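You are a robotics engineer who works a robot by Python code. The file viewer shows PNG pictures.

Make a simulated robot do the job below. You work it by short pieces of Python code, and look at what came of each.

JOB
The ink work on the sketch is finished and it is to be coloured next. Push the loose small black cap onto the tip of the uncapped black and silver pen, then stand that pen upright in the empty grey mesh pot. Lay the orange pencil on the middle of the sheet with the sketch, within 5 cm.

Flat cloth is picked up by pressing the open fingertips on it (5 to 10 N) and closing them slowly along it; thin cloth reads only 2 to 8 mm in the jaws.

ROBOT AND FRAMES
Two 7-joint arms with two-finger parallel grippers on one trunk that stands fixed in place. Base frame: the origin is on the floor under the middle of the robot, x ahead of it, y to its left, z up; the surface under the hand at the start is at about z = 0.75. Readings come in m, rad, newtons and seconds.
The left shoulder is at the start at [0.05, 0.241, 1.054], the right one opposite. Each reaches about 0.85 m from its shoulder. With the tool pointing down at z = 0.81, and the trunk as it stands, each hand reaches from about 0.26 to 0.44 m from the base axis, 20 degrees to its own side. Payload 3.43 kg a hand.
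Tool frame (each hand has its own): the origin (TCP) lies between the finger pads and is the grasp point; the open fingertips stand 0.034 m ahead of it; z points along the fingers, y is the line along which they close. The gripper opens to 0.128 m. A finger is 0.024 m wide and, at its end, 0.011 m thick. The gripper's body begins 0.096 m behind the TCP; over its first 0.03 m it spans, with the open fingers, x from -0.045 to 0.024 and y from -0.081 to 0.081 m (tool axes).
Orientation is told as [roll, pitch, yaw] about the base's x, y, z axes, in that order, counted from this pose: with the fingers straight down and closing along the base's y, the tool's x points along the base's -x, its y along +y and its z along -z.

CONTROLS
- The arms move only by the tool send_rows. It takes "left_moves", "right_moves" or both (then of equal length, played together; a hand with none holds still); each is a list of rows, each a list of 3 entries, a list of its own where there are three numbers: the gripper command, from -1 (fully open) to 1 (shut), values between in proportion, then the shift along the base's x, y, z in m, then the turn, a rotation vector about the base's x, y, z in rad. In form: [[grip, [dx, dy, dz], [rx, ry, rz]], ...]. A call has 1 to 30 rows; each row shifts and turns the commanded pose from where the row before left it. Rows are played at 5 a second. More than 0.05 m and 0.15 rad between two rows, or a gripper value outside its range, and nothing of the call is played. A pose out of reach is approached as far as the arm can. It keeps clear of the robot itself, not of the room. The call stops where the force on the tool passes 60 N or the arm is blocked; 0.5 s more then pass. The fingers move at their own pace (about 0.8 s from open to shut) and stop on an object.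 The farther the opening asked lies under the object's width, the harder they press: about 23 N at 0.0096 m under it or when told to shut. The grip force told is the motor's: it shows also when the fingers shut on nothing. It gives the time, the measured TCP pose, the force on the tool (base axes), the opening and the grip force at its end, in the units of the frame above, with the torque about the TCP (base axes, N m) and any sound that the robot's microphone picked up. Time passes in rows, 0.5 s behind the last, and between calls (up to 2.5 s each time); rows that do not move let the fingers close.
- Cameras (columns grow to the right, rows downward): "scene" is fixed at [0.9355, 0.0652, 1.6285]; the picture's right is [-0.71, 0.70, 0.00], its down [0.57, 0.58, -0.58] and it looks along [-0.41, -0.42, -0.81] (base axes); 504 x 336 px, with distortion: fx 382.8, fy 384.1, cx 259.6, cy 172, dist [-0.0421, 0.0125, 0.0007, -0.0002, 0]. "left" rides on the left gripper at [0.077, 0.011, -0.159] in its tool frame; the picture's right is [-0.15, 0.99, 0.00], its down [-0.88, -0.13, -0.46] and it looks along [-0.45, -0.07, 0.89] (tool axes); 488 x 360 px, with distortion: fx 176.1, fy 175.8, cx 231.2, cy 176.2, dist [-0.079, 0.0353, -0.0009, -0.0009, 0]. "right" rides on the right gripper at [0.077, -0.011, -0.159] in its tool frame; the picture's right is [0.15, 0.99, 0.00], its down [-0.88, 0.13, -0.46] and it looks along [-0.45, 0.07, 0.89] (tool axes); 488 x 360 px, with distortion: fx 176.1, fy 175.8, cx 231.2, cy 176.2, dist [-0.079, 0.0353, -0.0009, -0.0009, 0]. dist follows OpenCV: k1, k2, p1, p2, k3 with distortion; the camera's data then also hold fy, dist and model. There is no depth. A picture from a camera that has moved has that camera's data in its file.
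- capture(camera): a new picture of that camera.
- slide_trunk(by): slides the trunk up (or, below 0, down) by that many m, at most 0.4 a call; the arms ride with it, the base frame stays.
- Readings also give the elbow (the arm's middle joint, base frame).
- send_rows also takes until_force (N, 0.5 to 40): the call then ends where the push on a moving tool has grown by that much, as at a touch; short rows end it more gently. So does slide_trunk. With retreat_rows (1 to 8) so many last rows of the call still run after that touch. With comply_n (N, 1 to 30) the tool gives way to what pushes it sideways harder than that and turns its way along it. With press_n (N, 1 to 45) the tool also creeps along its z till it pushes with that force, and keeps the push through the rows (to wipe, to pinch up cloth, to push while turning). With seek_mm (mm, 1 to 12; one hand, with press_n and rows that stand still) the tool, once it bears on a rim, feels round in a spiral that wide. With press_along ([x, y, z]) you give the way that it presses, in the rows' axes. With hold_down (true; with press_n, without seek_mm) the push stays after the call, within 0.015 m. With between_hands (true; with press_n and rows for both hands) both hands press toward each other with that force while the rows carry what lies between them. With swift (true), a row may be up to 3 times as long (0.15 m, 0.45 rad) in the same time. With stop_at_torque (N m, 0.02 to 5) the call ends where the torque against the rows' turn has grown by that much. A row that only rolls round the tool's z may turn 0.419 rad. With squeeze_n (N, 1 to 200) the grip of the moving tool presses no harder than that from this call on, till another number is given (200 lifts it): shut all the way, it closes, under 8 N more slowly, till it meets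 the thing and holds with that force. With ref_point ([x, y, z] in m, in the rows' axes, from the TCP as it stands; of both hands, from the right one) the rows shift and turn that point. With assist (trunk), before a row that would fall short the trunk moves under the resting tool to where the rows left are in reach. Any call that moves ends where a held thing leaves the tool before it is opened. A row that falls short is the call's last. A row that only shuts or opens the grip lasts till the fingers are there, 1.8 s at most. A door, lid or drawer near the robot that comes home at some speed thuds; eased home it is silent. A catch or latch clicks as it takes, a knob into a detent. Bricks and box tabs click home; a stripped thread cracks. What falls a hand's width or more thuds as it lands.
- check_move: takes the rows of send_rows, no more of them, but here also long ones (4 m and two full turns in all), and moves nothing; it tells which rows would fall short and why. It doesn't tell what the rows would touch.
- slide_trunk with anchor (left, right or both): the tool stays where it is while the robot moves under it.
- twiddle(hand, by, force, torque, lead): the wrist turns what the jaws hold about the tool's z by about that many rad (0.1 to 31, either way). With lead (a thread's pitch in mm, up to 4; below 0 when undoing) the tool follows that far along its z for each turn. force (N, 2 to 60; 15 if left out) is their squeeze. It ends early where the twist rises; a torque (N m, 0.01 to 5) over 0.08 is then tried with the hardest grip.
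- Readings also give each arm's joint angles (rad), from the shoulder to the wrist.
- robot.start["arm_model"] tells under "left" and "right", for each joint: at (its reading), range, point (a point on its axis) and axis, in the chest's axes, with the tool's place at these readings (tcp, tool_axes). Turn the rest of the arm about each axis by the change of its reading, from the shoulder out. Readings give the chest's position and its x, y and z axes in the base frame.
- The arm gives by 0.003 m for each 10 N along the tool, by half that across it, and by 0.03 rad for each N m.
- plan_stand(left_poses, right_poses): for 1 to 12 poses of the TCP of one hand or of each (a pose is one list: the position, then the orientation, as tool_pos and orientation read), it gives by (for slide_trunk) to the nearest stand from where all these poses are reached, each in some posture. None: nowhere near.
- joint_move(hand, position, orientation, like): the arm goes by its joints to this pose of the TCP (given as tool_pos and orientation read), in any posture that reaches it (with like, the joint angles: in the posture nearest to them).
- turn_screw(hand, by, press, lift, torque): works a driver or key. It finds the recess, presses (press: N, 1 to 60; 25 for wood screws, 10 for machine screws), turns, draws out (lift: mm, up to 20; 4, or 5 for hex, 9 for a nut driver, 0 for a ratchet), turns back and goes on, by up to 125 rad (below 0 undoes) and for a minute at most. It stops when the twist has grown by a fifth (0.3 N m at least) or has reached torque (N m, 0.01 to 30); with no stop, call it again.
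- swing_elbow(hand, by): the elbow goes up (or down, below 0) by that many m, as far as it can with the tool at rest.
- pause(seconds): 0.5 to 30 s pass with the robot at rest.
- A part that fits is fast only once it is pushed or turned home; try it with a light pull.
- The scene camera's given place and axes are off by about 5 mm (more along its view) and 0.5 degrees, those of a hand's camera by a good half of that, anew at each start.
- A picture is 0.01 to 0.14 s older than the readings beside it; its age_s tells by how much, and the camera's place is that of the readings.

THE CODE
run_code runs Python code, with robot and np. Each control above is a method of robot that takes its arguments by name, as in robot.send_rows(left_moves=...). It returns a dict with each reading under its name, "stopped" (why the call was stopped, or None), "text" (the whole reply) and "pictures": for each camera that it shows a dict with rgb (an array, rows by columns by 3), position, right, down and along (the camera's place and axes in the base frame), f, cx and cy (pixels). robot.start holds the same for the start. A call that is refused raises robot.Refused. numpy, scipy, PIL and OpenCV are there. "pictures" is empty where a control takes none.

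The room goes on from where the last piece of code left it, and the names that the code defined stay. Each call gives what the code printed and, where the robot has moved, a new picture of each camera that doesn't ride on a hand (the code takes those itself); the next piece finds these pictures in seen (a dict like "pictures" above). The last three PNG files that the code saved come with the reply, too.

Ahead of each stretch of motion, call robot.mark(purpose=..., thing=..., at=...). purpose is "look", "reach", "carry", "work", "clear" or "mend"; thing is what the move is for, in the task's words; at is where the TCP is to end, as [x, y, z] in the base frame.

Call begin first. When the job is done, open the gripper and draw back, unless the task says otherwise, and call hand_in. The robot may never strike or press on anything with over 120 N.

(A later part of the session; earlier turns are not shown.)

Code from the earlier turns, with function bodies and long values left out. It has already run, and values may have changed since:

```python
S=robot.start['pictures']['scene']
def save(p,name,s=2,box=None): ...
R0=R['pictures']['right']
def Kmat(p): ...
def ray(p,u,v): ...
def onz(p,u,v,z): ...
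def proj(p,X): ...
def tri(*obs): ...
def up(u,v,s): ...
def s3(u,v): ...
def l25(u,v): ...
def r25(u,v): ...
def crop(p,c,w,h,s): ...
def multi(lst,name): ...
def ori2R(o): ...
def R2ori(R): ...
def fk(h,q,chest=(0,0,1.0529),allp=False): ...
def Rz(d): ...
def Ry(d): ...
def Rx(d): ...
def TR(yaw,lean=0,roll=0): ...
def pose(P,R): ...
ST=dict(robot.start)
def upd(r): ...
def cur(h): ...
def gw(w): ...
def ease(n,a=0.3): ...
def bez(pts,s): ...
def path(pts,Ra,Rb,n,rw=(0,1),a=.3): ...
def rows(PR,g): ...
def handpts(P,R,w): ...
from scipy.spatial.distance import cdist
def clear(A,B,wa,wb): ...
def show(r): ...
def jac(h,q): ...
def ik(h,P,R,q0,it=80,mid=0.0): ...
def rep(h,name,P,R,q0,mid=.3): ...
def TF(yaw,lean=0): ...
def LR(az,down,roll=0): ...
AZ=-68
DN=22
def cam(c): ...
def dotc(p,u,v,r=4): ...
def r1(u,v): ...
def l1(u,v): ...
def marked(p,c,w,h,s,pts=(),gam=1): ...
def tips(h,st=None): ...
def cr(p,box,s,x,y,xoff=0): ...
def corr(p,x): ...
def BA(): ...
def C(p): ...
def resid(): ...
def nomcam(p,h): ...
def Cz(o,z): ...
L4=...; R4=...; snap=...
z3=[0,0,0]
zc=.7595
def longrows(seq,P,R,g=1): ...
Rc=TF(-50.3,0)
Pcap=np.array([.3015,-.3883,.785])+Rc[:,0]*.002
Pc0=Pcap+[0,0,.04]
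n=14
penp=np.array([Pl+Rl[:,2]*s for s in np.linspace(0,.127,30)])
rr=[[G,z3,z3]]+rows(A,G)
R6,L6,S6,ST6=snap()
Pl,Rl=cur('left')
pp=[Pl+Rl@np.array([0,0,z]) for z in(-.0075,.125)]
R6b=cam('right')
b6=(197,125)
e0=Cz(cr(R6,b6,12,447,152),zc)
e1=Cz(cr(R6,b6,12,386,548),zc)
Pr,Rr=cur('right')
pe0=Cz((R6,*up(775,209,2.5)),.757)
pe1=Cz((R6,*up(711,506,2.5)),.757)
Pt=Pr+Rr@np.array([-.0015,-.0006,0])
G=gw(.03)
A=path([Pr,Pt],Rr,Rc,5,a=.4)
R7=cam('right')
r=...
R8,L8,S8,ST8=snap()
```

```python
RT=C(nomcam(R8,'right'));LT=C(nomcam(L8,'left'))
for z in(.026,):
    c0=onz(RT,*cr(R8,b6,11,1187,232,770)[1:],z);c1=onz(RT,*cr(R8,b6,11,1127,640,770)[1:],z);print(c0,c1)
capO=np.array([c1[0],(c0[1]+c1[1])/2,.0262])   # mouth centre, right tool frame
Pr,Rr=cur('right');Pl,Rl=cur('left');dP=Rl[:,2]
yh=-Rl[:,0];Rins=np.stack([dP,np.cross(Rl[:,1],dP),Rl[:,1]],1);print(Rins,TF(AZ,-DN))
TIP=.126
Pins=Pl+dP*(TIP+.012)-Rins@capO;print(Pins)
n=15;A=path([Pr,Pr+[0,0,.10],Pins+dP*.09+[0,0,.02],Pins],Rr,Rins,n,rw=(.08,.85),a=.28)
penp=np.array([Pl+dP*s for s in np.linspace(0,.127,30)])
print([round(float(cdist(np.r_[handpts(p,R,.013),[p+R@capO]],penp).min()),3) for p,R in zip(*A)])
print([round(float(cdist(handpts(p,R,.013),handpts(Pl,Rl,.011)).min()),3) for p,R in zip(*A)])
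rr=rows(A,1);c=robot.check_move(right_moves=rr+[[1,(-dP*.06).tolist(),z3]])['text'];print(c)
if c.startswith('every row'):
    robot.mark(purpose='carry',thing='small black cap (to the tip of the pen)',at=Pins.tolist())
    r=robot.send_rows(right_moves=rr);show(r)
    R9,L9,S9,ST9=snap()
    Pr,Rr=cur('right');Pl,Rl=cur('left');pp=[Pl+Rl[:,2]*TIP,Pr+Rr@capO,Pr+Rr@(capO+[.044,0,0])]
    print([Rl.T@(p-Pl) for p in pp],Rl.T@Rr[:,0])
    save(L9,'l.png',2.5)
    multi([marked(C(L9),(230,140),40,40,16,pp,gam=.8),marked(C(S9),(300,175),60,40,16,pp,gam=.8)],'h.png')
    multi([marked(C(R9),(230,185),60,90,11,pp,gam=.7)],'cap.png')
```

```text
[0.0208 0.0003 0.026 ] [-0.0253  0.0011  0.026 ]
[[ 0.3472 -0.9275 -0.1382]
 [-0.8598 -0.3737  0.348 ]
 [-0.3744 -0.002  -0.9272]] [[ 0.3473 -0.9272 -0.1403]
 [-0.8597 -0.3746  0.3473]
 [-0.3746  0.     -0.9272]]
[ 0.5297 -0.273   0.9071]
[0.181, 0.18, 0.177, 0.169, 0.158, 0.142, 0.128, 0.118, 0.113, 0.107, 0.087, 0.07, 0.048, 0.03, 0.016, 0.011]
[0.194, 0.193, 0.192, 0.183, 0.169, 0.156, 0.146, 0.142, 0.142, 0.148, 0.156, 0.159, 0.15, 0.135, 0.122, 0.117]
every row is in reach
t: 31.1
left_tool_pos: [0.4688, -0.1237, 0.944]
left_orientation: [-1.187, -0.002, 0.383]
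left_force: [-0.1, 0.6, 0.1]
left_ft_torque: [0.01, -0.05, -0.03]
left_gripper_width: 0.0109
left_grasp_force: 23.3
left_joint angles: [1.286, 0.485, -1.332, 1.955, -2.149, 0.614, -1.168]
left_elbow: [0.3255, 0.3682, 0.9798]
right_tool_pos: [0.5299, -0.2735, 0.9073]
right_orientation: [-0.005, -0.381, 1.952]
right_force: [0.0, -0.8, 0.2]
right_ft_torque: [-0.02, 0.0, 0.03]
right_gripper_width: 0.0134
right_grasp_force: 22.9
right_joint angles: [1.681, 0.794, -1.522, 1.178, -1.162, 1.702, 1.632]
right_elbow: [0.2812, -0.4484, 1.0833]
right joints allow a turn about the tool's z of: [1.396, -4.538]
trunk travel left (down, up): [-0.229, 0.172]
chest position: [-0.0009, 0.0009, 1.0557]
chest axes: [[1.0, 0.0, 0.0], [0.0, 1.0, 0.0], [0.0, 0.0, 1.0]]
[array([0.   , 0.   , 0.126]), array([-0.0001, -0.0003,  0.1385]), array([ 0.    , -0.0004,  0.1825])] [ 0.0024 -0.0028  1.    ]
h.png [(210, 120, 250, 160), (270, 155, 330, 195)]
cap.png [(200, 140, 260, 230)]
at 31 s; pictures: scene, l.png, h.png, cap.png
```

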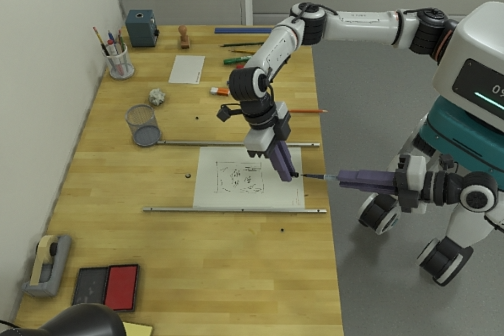

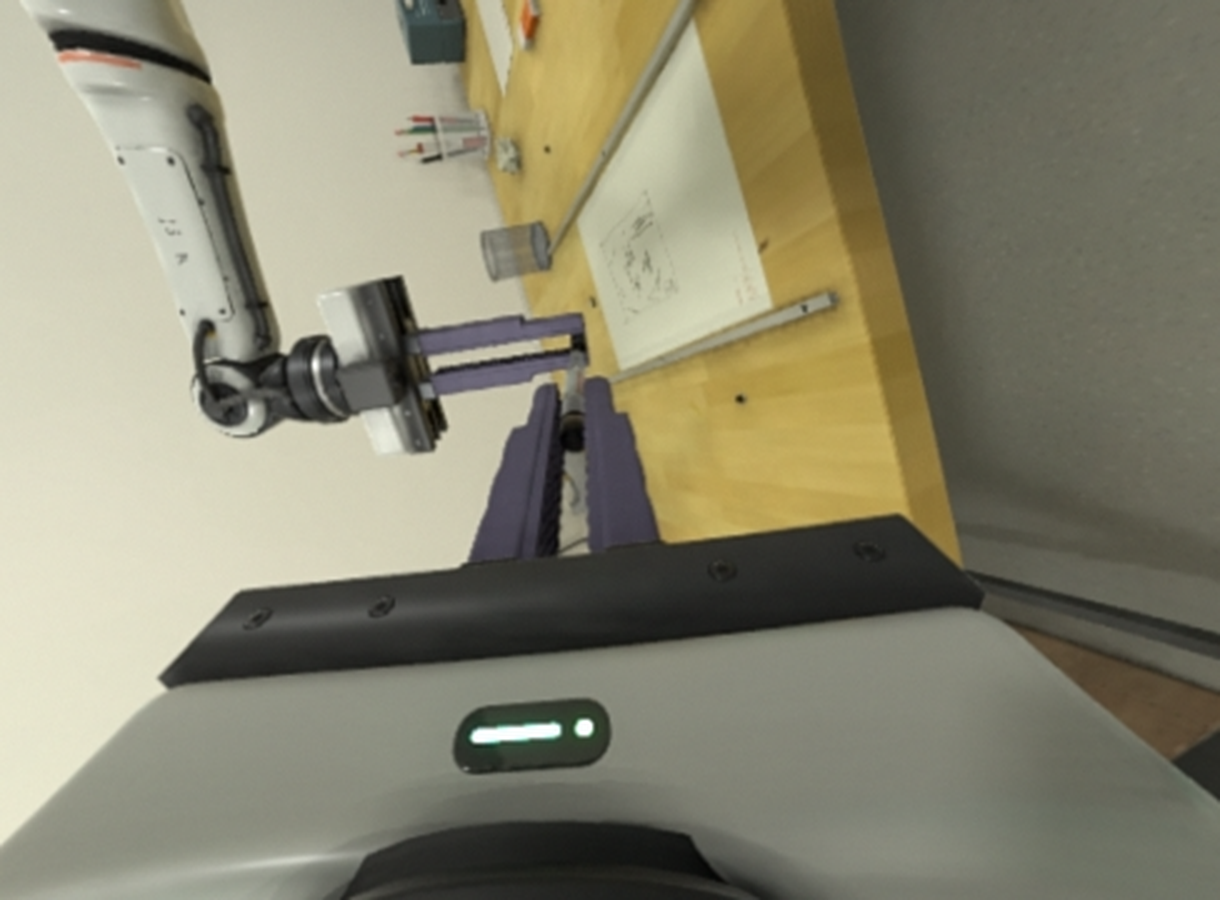

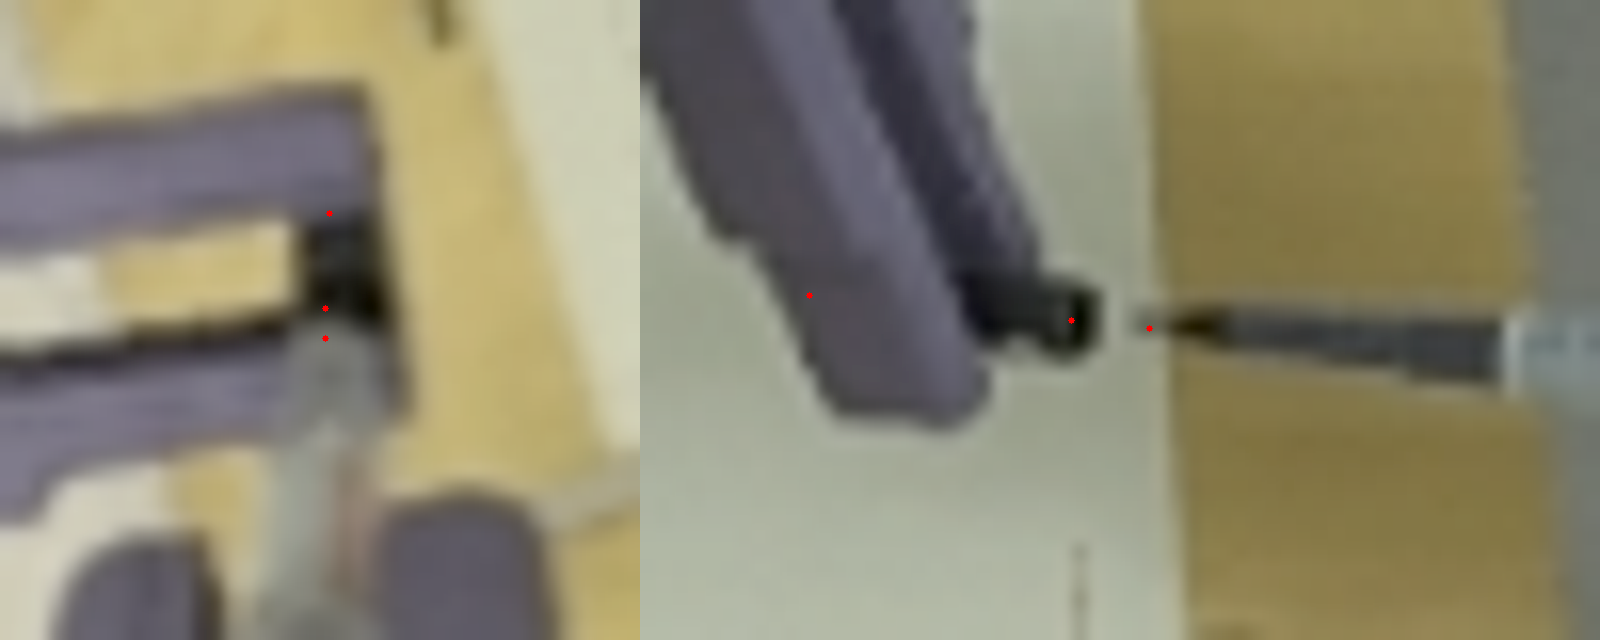

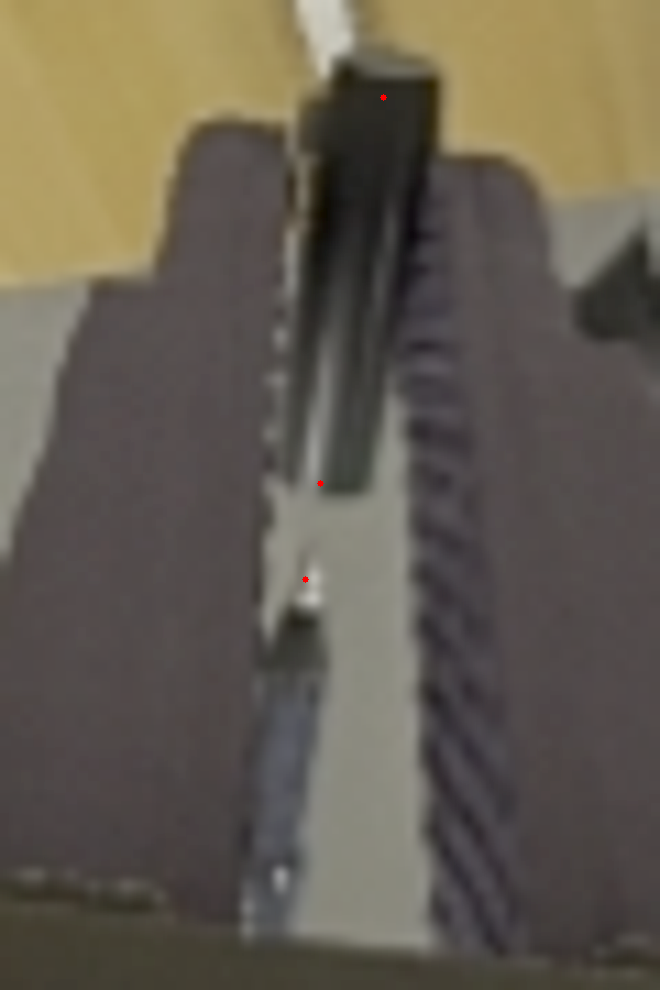

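```python
def rel():
    Pr,Rr=cur('right');Pl,Rl=cur('left')
    print('mouth in left frame',Rl.T@(Pr+Rr@capO-Pl),'F right',Rl.T@np.array(ST['right_force']),'F left',Rl.T@np.array(ST['left_force']),'w',ST['right_gripper_width'],ST['left_gripper_width'])
steps=[.003]+[.005]*7+[.004,.003]+[.002]*6
rr=[[1,(-dP*s+(-Rl[:,1]*.0004 if i<2 else 0)).tolist(),z3] for i,s in enumerate(steps)];print(sum(steps))
robot.mark(purpose='work',thing='small black cap (push onto the pen)',at=(Pr-dP*.056).tolist())
r=robot.send_rows(right_moves=rr,until_force=6);show(r);rel()
R10,L10,S10,ST10=snap()
Pr,Rr=cur('right');Pl,Rl=cur('left');pp=[Pl+Rl[:,2]*.0825,Pr+Rr@capO,Pr+Rr@(capO+[.044,0,0])]
multi([marked(C(S10),(315,175),60,40,16,pp,gam=.8),marked(C(R10),(230,185),60,90,8,pp,gam=.7)],'h.png')
```

```text
0.057
t: 34.8
left_tool_pos: [0.4673, -0.1234, 0.9455]
left_orientation: [-1.185, 0.0, 0.381]
left_force: [-0.4, 1.6, 0.6]
left_ft_torque: [0.06, 0.03, -0.01]
left_gripper_width: 0.0109
left_grasp_force: 22.8
left_joint angles: [1.288, 0.492, -1.332, 1.962, -2.142, 0.616, -1.169]
left_elbow: [0.3223, 0.3699, 0.982]
right_tool_pos: [0.5116, -0.2288, 0.9264]
right_orientation: [-0.002, -0.379, 1.949]
right_force: [-0.2, -1.8, 0.6]
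right_ft_torque: [0.05, 0.01, 0.06]
right_gripper_width: 0.0134
right_grasp_force: 23.5
right_joint angles: [1.71, 0.784, -1.503, 1.318, -1.141, 1.682, 1.792]
right_elbow: [0.2812, -0.4486, 1.0901]
right joints allow a turn about the tool's z of: [1.222, -4.887]
trunk travel left (down, up): [-0.227, 0.175]
chest position: [-0.0009, 0.0009, 1.0557]
chest axes: [[1.0, 0.0, 0.0], [0.0, 1.0, 0.0], [0.0, 0.0, 1.0]]
heard: snap
stopped in row 16 (right hand): the force on the tool changed by as much as was asked; the commanded pose now lies on the row's line, as far along as the tool got
mouth in left frame [-0.0014  0.0011  0.0879] F right [ 0.855  -1.1567  1.2534] F left [-0.2236  0.059  -1.7397] w 0.0134 0.0109
h.png [(285, 155, 345, 195), (200, 140, 260, 230)]
at 35 s; pictures: scene, h.png
```

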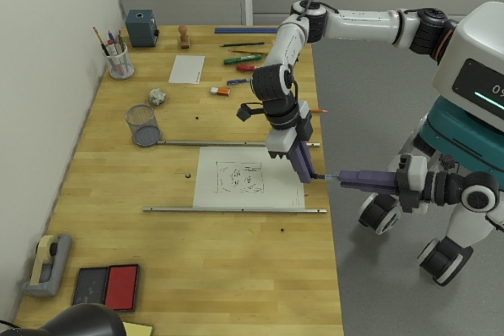

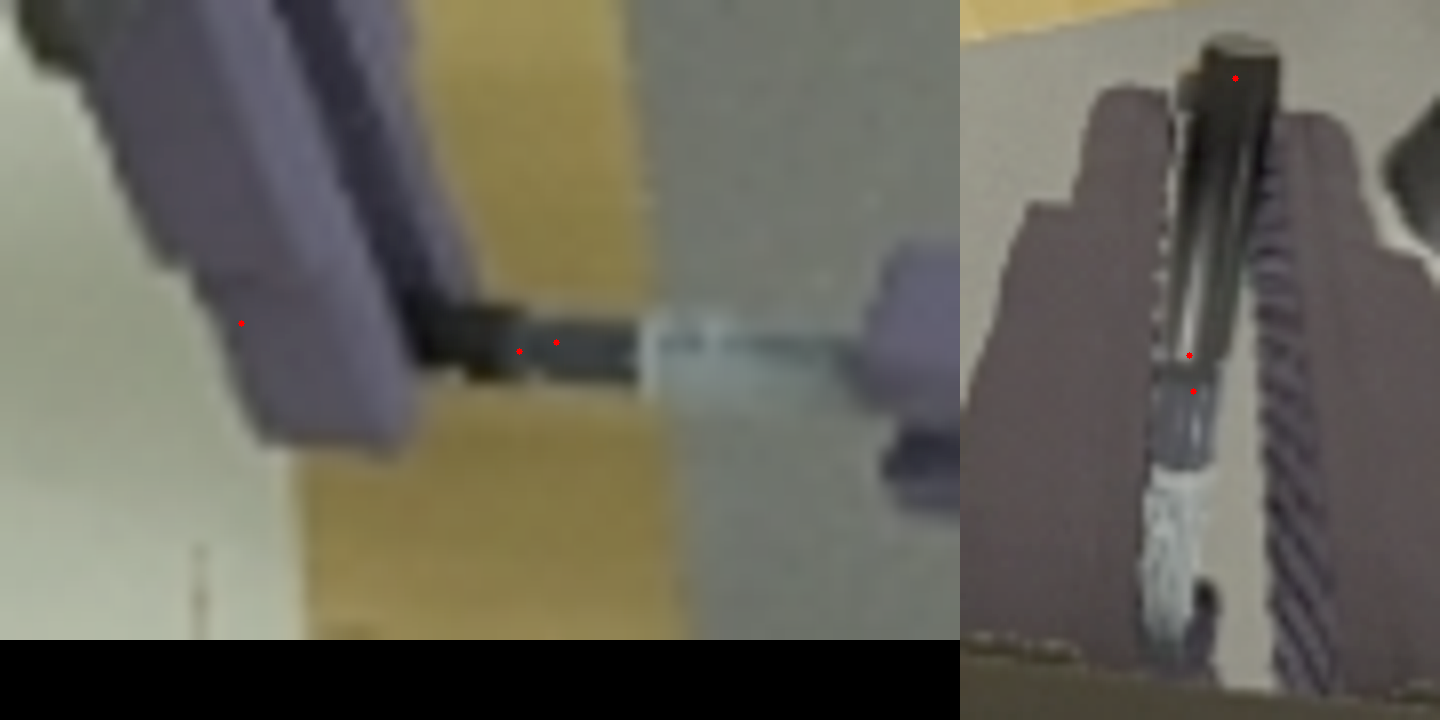

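```python
robot.mark(purpose='work',thing='small black cap (light pull to try that it holds)',at=(Pr+dP*.002).tolist())
r=robot.send_rows(right_moves=[[1,(dP*.001).tolist(),z3]]*2+[[1,z3,z3]]*3);show(r);rel()
print('mean along pen: right',dP@np.array(r['right_mean force']),'left',dP@np.array(r['left_mean force']))
R11,L11,S11,ST11=snap()
multi([marked(C(R10),(230,185),60,90,8,gam=.7),marked(C(R11),(230,185),60,90,8,gam=.7),marked(C(L11),(206,100),44,44,16)],'h.png')
```

```text
t: 35.8
left_tool_pos: [0.469, -0.122, 0.9445]
left_orientation: [-1.187, 0.0, 0.381]
left_force: [0.6, -2.0, -0.3]
left_mean force: [0.84, -1.41, -0.1]
left_ft_torque: [0.02, 0.0, -0.03]
left_gripper_width: 0.0109
left_grasp_force: 22.6
left_joint angles: [1.286, 0.489, -1.332, 1.958, -2.145, 0.614, -1.169]
left_elbow: [0.3229, 0.3713, 0.9809]
right_tool_pos: [0.5114, -0.2304, 0.9269]
right_orientation: [-0.002, -0.385, 1.952]
right_force: [-0.6, 2.0, 0.9]
right_mean force: [-0.84, 1.54, 1.12]
right_ft_torque: [0.1, 0.0, 0.04]
right_gripper_width: 0.0134
right_grasp_force: 22.9
right_joint angles: [1.709, 0.785, -1.499, 1.312, -1.136, 1.684, 1.782]
right_elbow: [0.2812, -0.4486, 1.0901]
right joints allow a turn about the tool's z of: [1.222, -4.712]
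trunk travel left (down, up): [-0.227, 0.175]
chest position: [-0.0009, 0.0009, 1.0557]
chest axes: [[1.0, 0.0, 0.0], [0.0, 1.0, 0.0], [0.0, 0.0, 1.0]]
mouth in left frame [ 0.0016 -0.0011  0.0892] F right [-0.1867 -0.0558 -2.2654] F left [ 0.1867 -0.5006  2.0407] w 0.0134 0.0109
mean along pen: right -2.035108401896716 left 1.5414044837605057
h.png [(200, 140, 260, 230), (200, 140, 260, 230), (184, 78, 228, 122)]
at 36 s; pictures: scene, h.png
```

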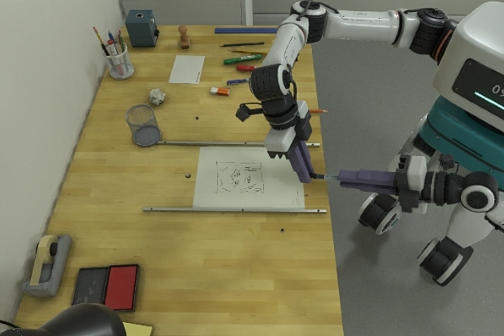

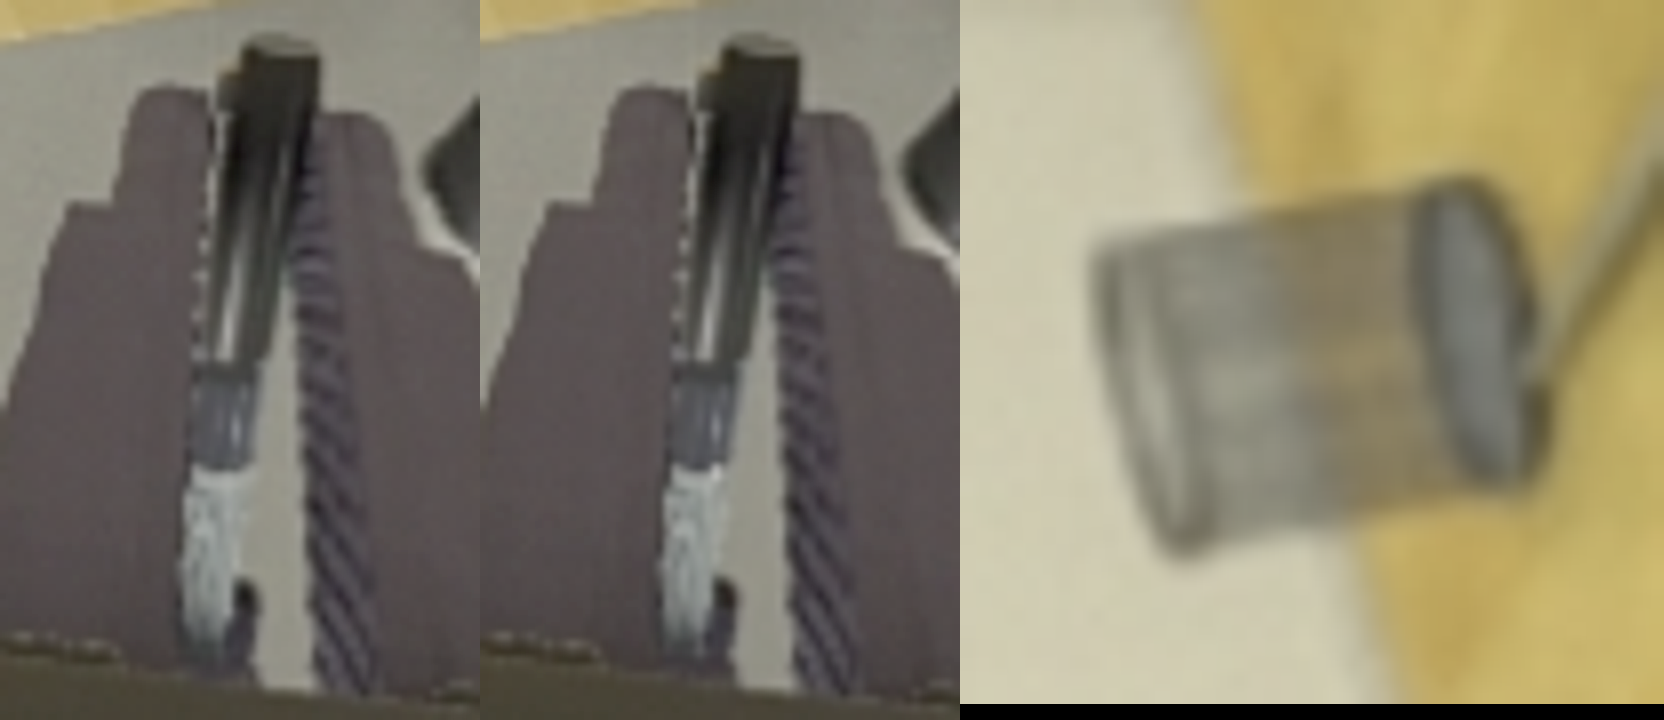

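```python
def Cc(o): return (C(o[0]),o[1],o[2])
rim=tri(Cc(cr(S,(115,97),12,296,214)),Cc(cr(L4,(188,78),16,843,358,672)),Cc(cr(L11,(184,78),16,1148,397,960)))
bot=tri(Cc(cr(S,(115,97),12,385,465)),Cc(cr(L4,(188,78),16,1150,300,672)),Cc(cr(L11,(184,78),16,1478,333,960)),Cc(l25(82,551)))
print(rim,bot)
print('dia',np.linalg.norm(Cz(cr(S,(115,97),12,130,250),rim[0][2])-Cz(cr(S,(115,97),12,465,175),rim[0][2])))
def circ(c,r,z): a=np.linspace(0,2*np.pi,24,endpoint=False);return [np.array([c[0]+r*np.cos(t),c[1]+r*np.sin(t),z]) for t in a]
pc=(rim[0]+bot[0])/2
pts=circ(pc,.0405,rim[0][2])+circ(pc,.0405,.755)
multi([marked(C(S),(143,125),56,56,12,pts),marked(C(L11),(206,100),44,44,16,pts)],'pot.png')
Pr,Rr=cur('right');Pl,Rl=cur('left')
print('pen back in right frame',Rr.T@(Pl+Rl[:,2]*-.0035-Pr))
print('ball',Cz(s3(471,292),.772),'rail end',Cz(s3(472,427),.758))
print('wall',Cz(s3(225,460),.753),Cz(s3(300,250),.753),Cz(s3(140,700),.753))
```

```text
(array([ 0.6525, -0.7131,  0.8503]), [0.0003, 0.0011, 0.0009]) (array([ 0.6528, -0.7143,  0.7608]), [0.0008, 0.0012, 0.0013, 0.0007])
dia 0.07876261091483325
pot.png [(115, 97, 171, 153), (184, 78, 228, 122)]
pen back in right frame [-0.118  -0.0009  0.0274]
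ball [ 0.5397 -0.8159  0.772 ] rail end [ 0.6456 -0.6718  0.758 ]
wall [ 0.8421 -0.8156  0.753 ] [ 0.6286 -1.0325  0.753 ] [ 1.0255 -0.6308  0.753 ]
at 36 s; pictures: pot.png
```

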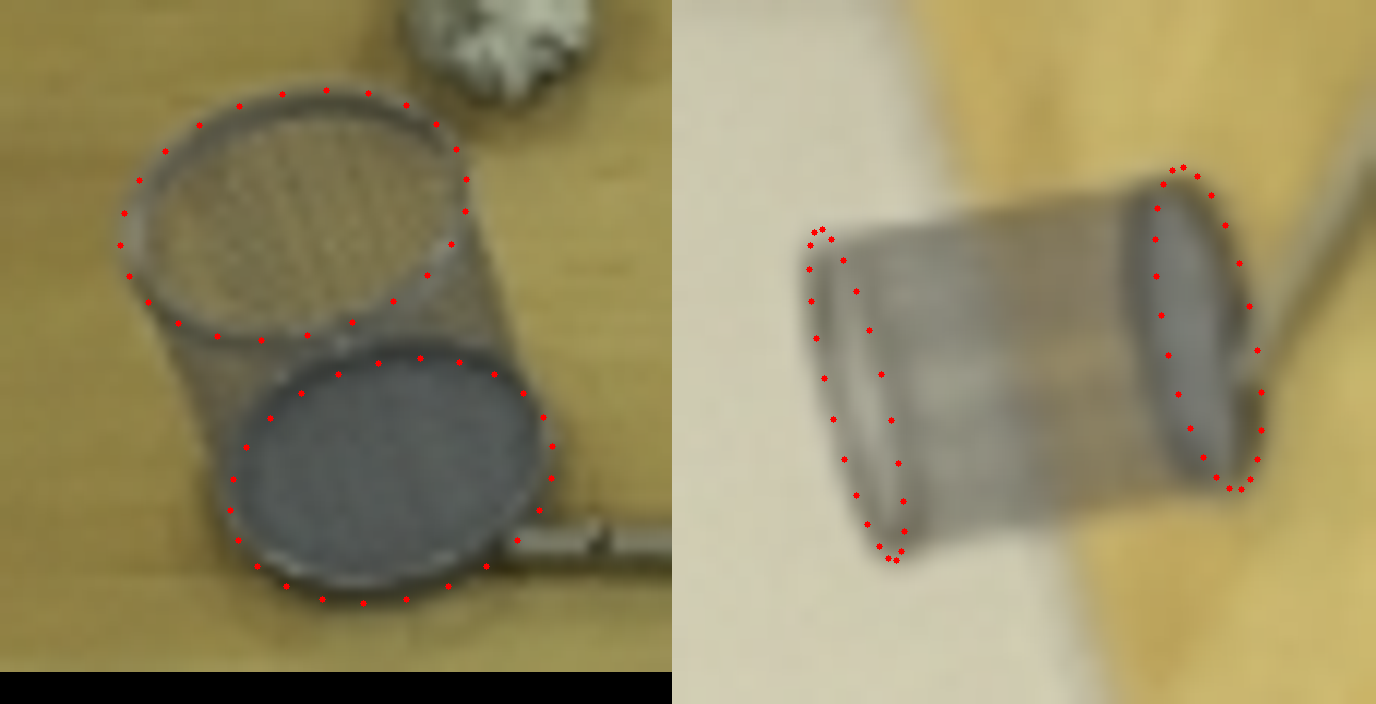

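```python
penB=np.array([-.116,.0005,.0265])
PAZ=-12;Rpot=TF(PAZ,79);dz=np.array([np.cos(np.radians(PAZ)),np.sin(np.radians(PAZ)),0])
foot=np.array([.6526,-.7137,.756])+dz*.005
Ppot=foot-Rpot@penB;Phov=Ppot+[0,0,.118];print(Ppot,Phov)
n=26
A=path([Pr,Pr+dP*.13+[0,0,.02],np.array([.60,-.55,1.04]),Phov+[0,0.0,.035],Phov],Rr,Rpot,n,rw=(.07,.93),a=.22)
PLend=Pl-dP*.09
m=7;Bp=path([Pl,PLend],Rl,Rl,m,a=.4);B=(np.r_[Bp[0],[PLend]*(n-m)],Bp[1]+[Rl]*(n-m))
print('pen foot',np.round([p+R@penB for p,R in zip(*A)],3)[::2])
print('foot in left frame',np.round([Rl.T@(p+R@penB-q) for p,R,q in zip(*A,B[0])],3)[:6])
GL=gw(.05)
rr=[[1,z3,z3]]+rows(A,1);lr=[[GL,z3,z3]]+rows(B,GL)
c=robot.check_move(right_moves=rr+[[1,(Ppot-Phov).tolist(),z3]],left_moves=lr+[[GL,z3,z3]])['text'];print(c)
if c.startswith('every row'):
    robot.mark(purpose='clear',thing='black and silver pen (left hand lets go)',at=Pl.tolist())
    r=robot.send_rows(left_moves=[[GL,z3,z3]]);upd(r);print(r['left_gripper_width'],r['right_gripper_width'],r['stopped'])
    robot.mark(purpose='carry',thing='capped black and silver pen (to the grey mesh pot)',at=Phov.tolist())
    r=robot.send_rows(right_moves=rr[1:],left_moves=lr[1:]);show(r)
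    R12,L12,S12,ST12=snap();Pr,Rr=cur('right');pp=[Pr+Rr@penB,Pr+Rr@capO]
    save(R12,'r.png',2)
    multi([marked(C(S12),(145,105),110,110,7,pp),marked(C(L12),(195,105),70,70,11,pp)],'h.png')
```

```text
[ 0.6538 -0.7134  0.8749] [ 0.6538 -0.7134  0.9929]
pen foot [[ 0.467 -0.122  0.946]
 [ 0.472 -0.133  0.944]
 [ 0.481 -0.166  0.938]
 [ 0.486 -0.213  0.925]
 [ 0.494 -0.264  0.915]
 [ 0.505 -0.318  0.907]
 [ 0.52  -0.374  0.901]
 [ 0.538 -0.432  0.897]
 [ 0.56  -0.491  0.895]
 [ 0.584 -0.552  0.895]
 [ 0.612 -0.614  0.895]
 [ 0.642 -0.673  0.893]
 [ 0.655 -0.708  0.884]
 [ 0.657 -0.715  0.874]]
foot in left frame [[ 0.001 -0.001 -0.002]
 [ 0.001 -0.001  0.007]
 [ 0.001 -0.004  0.029]
 [ 0.002 -0.008  0.061]
 [ 0.005 -0.011  0.099]
 [ 0.011 -0.013  0.139]]
every row is in reach
0.0497 0.0134 None
t: 42.1
left_tool_pos: [0.4362, -0.0437, 0.9773]
left_orientation: [-1.187, 0.0, 0.381]
left_force: [-0.2, 0.5, -0.3]
left_ft_torque: [0.04, -0.01, -0.01]
left_gripper_width: 0.0497
left_grasp_force: 0.1
left_joint angles: [1.323, 0.77, -1.272, 2.185, -1.953, 0.616, -1.246]
left_elbow: [0.2811, 0.444, 1.0075]
right_tool_pos: [0.6543, -0.7132, 0.9923]
right_orientation: [0.003, 1.386, 2.933]
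right_force: [-0.2, -0.1, -0.7]
right_ft_torque: [-0.02, 0.04, 0.02]
right_gripper_width: 0.0134
right_grasp_force: 22.7
right_joint angles: [1.297, 1.265, -1.23, 0.885, -0.927, 0.265, -0.773]
right_elbow: [0.1617, -0.5281, 1.0358]
left joints allow a turn about the tool's z of: [2.967, -4.887]
right joints allow a turn about the tool's z of: [4.887, -2.269]
trunk travel left (down, up): [-0.227, 0.175]
chest position: [0.0005, -0.0006, 1.0594]
chest axes: [[1.0, 0.0, 0.0], [0.0, 1.0, -0.0001], [0.0, 0.0001, 1.0]]
h.png [(90, 50, 200, 160), (160, 70, 230, 140)]
at 42 s; pictures: scene, r.png, h.png
```

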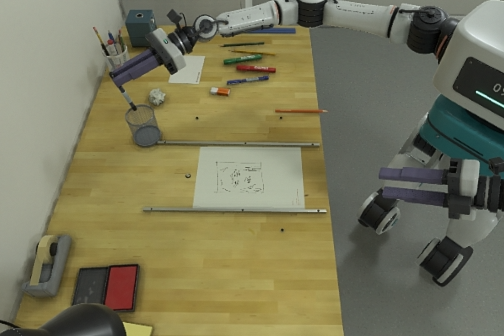

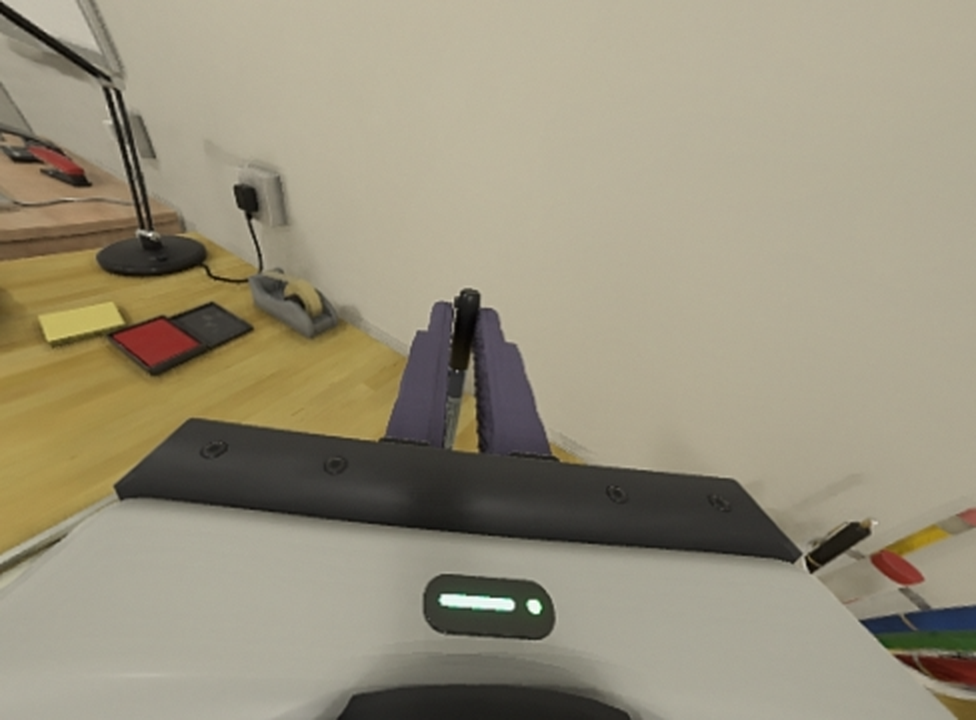

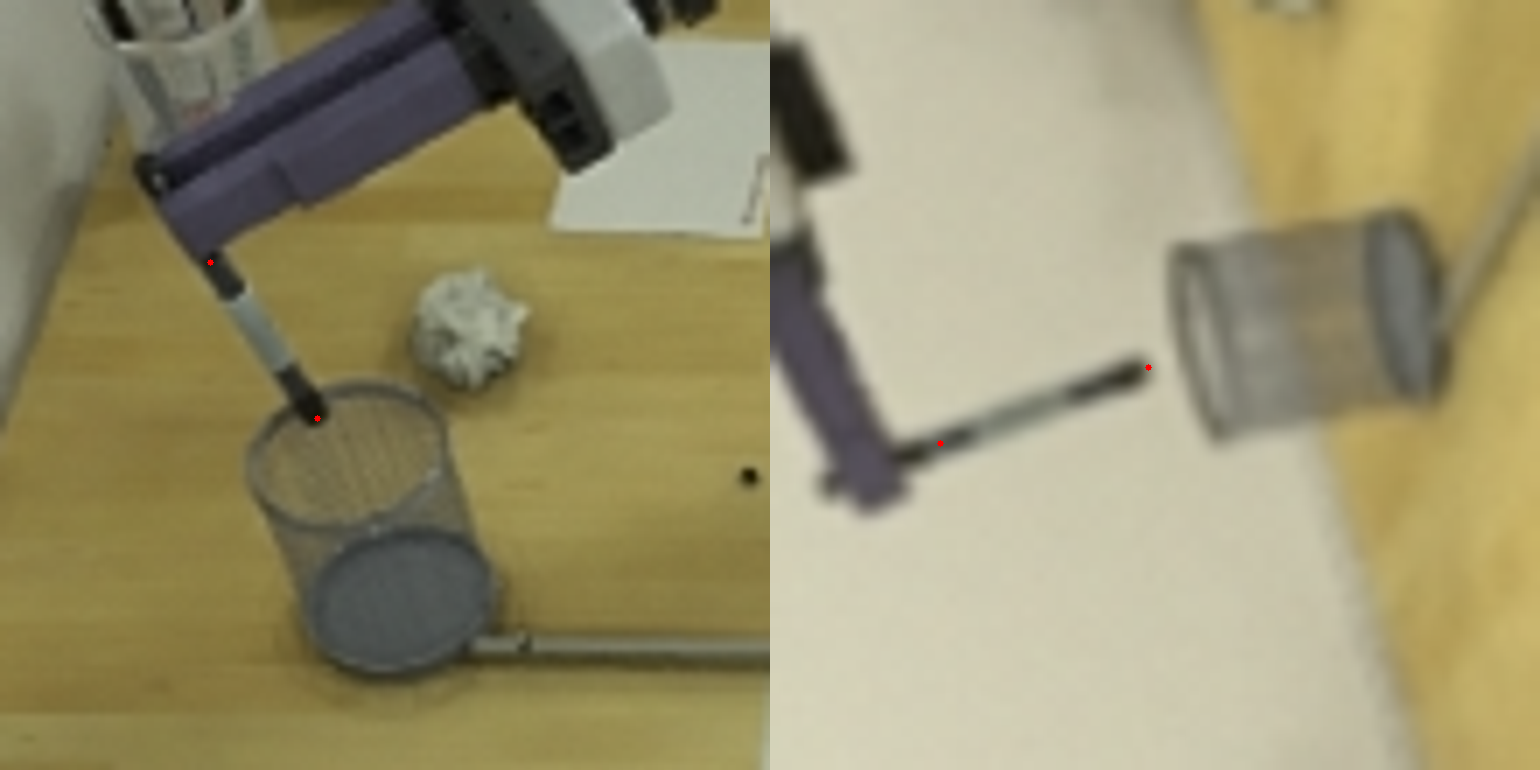

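```python
A=path([Pr,Ppot+[0,0,.008]],Rr,Rpot,9,a=.35);rr=rows(A,1)
c=robot.check_move(right_moves=rr+[[1,[0,0,-.014],z3]])['text'];print(c)
if c.startswith('every row'):
    robot.mark(purpose='carry',thing='capped black and silver pen (into the grey mesh pot)',at=Ppot.tolist())
    r=robot.send_rows(right_moves=rr);upd(r);print(r['stopped'],r['right_tool_pos'],r['right_force'])
    if r['stopped'] is None:
        r=robot.send_rows(right_moves=[[1,[0,0,-.0014],z3]]*10,until_force=2);show(r)
    R13,L13,S13,ST13=snap();Pr,Rr=cur('right');pp=[Pr+Rr@penB,Pr+Rr@capO];print(pp)
    multi([marked(C(S13),(145,115),70,70,11,pp),marked(C(L13),(205,100),50,50,15,pp)],'h.png')
```

```text
every row is in reach
None [0.6534, -0.7126, 0.882] [0.4, -0.2, 0.7]
t: 46.0
left_tool_pos: [0.4362, -0.0437, 0.9772]
left_orientation: [-1.187, 0.0, 0.381]
left_force: [-0.1, 0.1, 0.1]
left_ft_torque: [0.01, -0.03, -0.02]
left_gripper_width: 0.0497
left_grasp_force: 0.0
left_joint angles: [1.323, 0.77, -1.272, 2.183, -1.953, 0.614, -1.246]
left_elbow: [0.2811, 0.444, 1.0075]
right_tool_pos: [0.6543, -0.7141, 0.8798]
right_orientation: [-0.018, 1.379, 2.913]
right_force: [-0.4, -0.2, 0.3]
right_ft_torque: [0.02, -0.02, 0.01]
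right_gripper_width: 0.0134
right_grasp_force: 23.2
right_joint angles: [0.834, 1.094, -0.721, 0.728, -0.606, 0.281, -1.34]
right_elbow: [0.1732, -0.5138, 0.9671]
right joints allow a turn about the tool's z of: [5.236, -1.92]
trunk travel left (down, up): [-0.231, 0.17]
chest position: [0.0004, -0.0005, 1.0593]
chest axes: [[1.0, 0.0, 0.0001], [0.0, 1.0, -0.0001], [-0.0001, 0.0001, 1.0]]
stopped in row 6 (right hand): the force on the tool changed by as much as was asked; the commanded pose now lies on the row's line, as far along as the tool got
[array([ 0.6581, -0.715 ,  0.7609]), array([ 0.6746, -0.7191,  0.8499])]
h.png [(110, 80, 180, 150), (180, 75, 230, 125)]
at 46 s; pictures: scene, h.png
```

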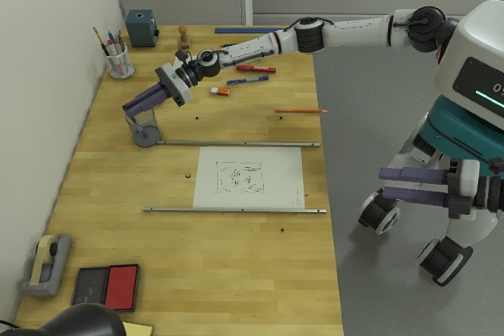

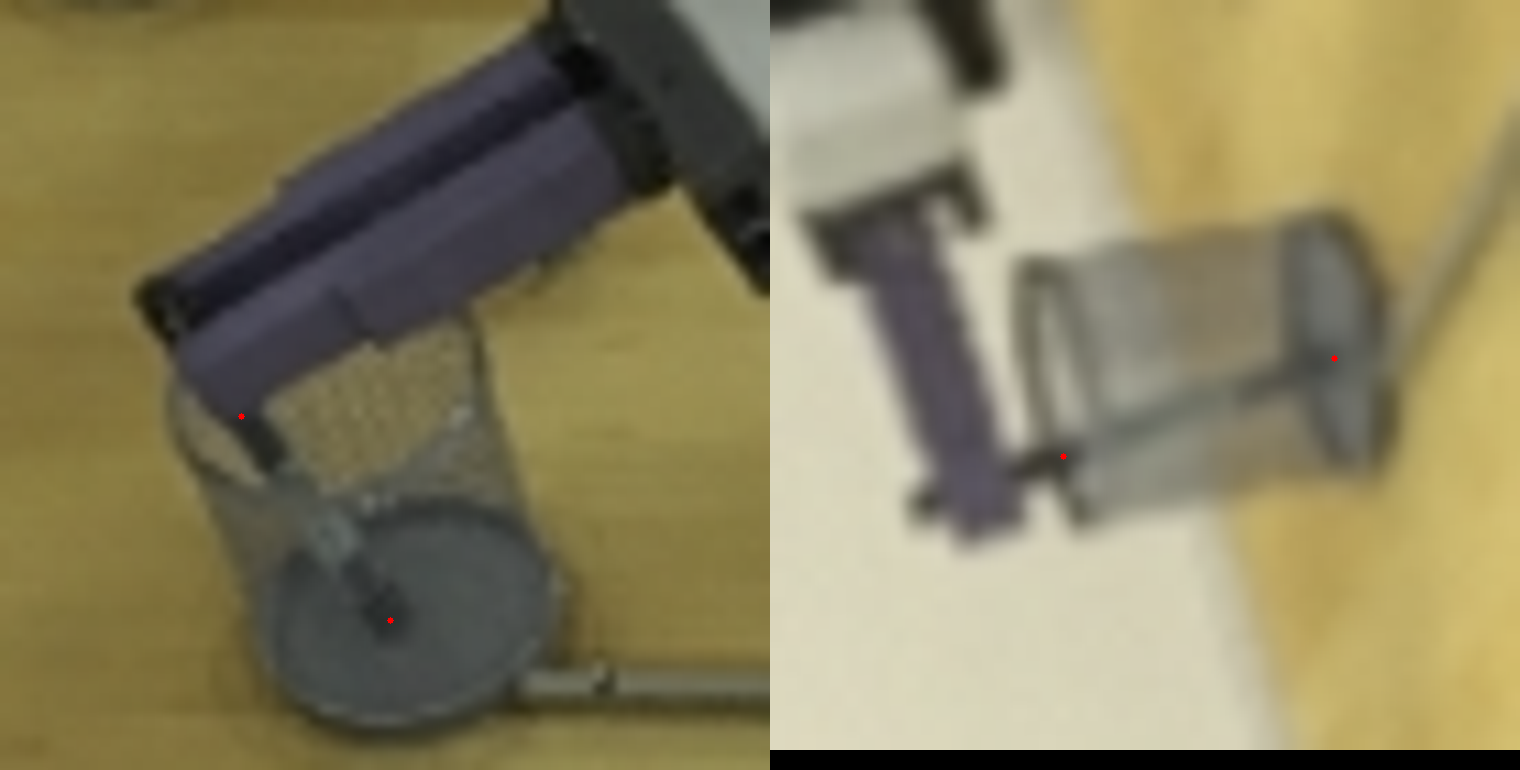

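```python
pe0=Cz((R6,*up(775,211,2.5)),.756);pe1=Cz((R6,*up(711,506,2.5)),.756)
pcn=(pe0+pe1)/2;paz=np.degrees(np.arctan2(*(pe0-pe1)[[1,0]]));print(pcn,paz)
Rpe=TF(paz,0);Ppe=np.array([pcn[0],pcn[1],.784])+Rpe[:,0]*.004;Ppe0=Ppe+[0,0,.04]
G=gw(.04)
n=22;A=path([Pr,Pr-Rr[:,2]*.14+[0,0,.03],np.array([.42,-.60,.93]),Ppe0+[0,0,.08],Ppe0],Rr,Rpe,n,rw=(.1,.92),a=.22)
potp=np.array(circ([.6526,-.7137],.04,.853))
print([round(float(cdist(handpts(p,R,.04),potp).min()),3) for p,R in zip(*A)][:10])
print([round(float(handpts(p,R,.04)[:,2].min()),3) for p,R in zip(*A)])
rr=rows(A,np.r_[[G]*(n-6),[gw(.03)]*6])
shc=[Cz(s3(*q),.753) for q in((902,442),(914,625),(600,441),(580,622))];print(np.array(shc),np.mean(shc,0))
Psh=np.r_[np.mean(shc,0)[:2],.785]
c=robot.check_move(right_moves=rr+longrows([(Ppe,Rpe),(Ppe+[0,0,.05],Rpe),(Psh+[0,0,.05],Rpe),(Psh,Rpe),(Psh+[0,0,.15],Rpe)],Ppe0,Rpe))['text'];print(c)
```

```text
[ 0.2441 -0.4562  0.756 ] -44.736903251684865
[0.009, 0.011, 0.015, 0.023, 0.028, 0.037, 0.059, 0.085, 0.109, 0.134]
[0.854, 0.855, 0.86, 0.867, 0.877, 0.884, 0.886, 0.887, 0.887, 0.885, 0.883, 0.881, 0.877, 0.873, 0.868, 0.863, 0.856, 0.848, 0.837, 0.823, 0.807, 0.795, 0.79]
[[ 0.3551 -0.3601  0.753 ]
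 [ 0.5021 -0.2148  0.753 ]
 [ 0.5647 -0.5713  0.753 ]
 [ 0.7084 -0.4246  0.753 ]] [ 0.5326 -0.3927  0.753 ]
every row is in reach
at 46 s; pictures: scene
```

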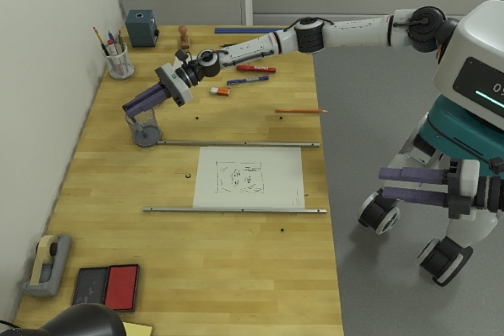

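```python
robot.mark(purpose='clear',thing='capped black and silver pen (let go in the pot)',at=Pr.tolist())
r=robot.send_rows(right_moves=[[gw(.022),z3,z3],[G,z3,z3]]);upd(r);print(r['stopped'],r['right_gripper_width'],r['right_force'])
a=cam('left');a['cam']='left';s=cam('scene');s['cam']='scene'
multi([marked(C(s),(145,115),70,70,11),marked(C(a),(205,100),50,50,15)],'h0.png')
robot.mark(purpose='reach',thing='orange pencil',at=Ppe0.tolist())
r=robot.send_rows(right_moves=rr);show(r)
R14,L14,S14,ST14=snap();save(R14,'r.png',2.5)
multi([marked(C(S14),(145,115),70,70,11),marked(C(L14),(205,100),50,50,15)],'h.png')
```

```text
None 0.0397 [0.3, 0.0, -0.3]
h0.png [(110, 80, 180, 150), (180, 75, 230, 125)]
t: 53.1
left_tool_pos: [0.4363, -0.0437, 0.9773]
left_orientation: [-1.187, 0.0, 0.381]
left_force: [0.3, -0.8, 0.7]
left_ft_torque: [0.01, -0.02, 0.0]
left_gripper_width: 0.0497
left_grasp_force: 0.1
left_joint angles: [1.325, 0.77, -1.272, 2.183, -1.951, 0.616, -1.246]
left_elbow: [0.2811, 0.444, 1.0075]
right_tool_pos: [0.2458, -0.4599, 0.8233]
right_orientation: [-0.005, -0.006, 2.365]
right_force: [-0.2, 0.2, 0.7]
right_ft_torque: [0.0, -0.01, -0.01]
right_gripper_width: 0.0297
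right_grasp_force: 0.1
right_joint angles: [0.333, 2.238, -0.785, 2.264, -1.227, 0.927, 0.981]
right_elbow: [0.0054, -0.494, 1.2329]
right joints allow a turn about the tool's z of: [2.269, -4.014]
trunk travel left (down, up): [-0.231, 0.17]
chest position: [-0.0004, -0.0004, 1.058]
chest axes: [[1.0, 0.0, 0.0], [0.0, 1.0, 0.0], [0.0, 0.0, 1.0]]
h.png [(110, 80, 180, 150), (180, 75, 230, 125)]
at 53 s; pictures: scene, h0.png, r.png, h.png
```

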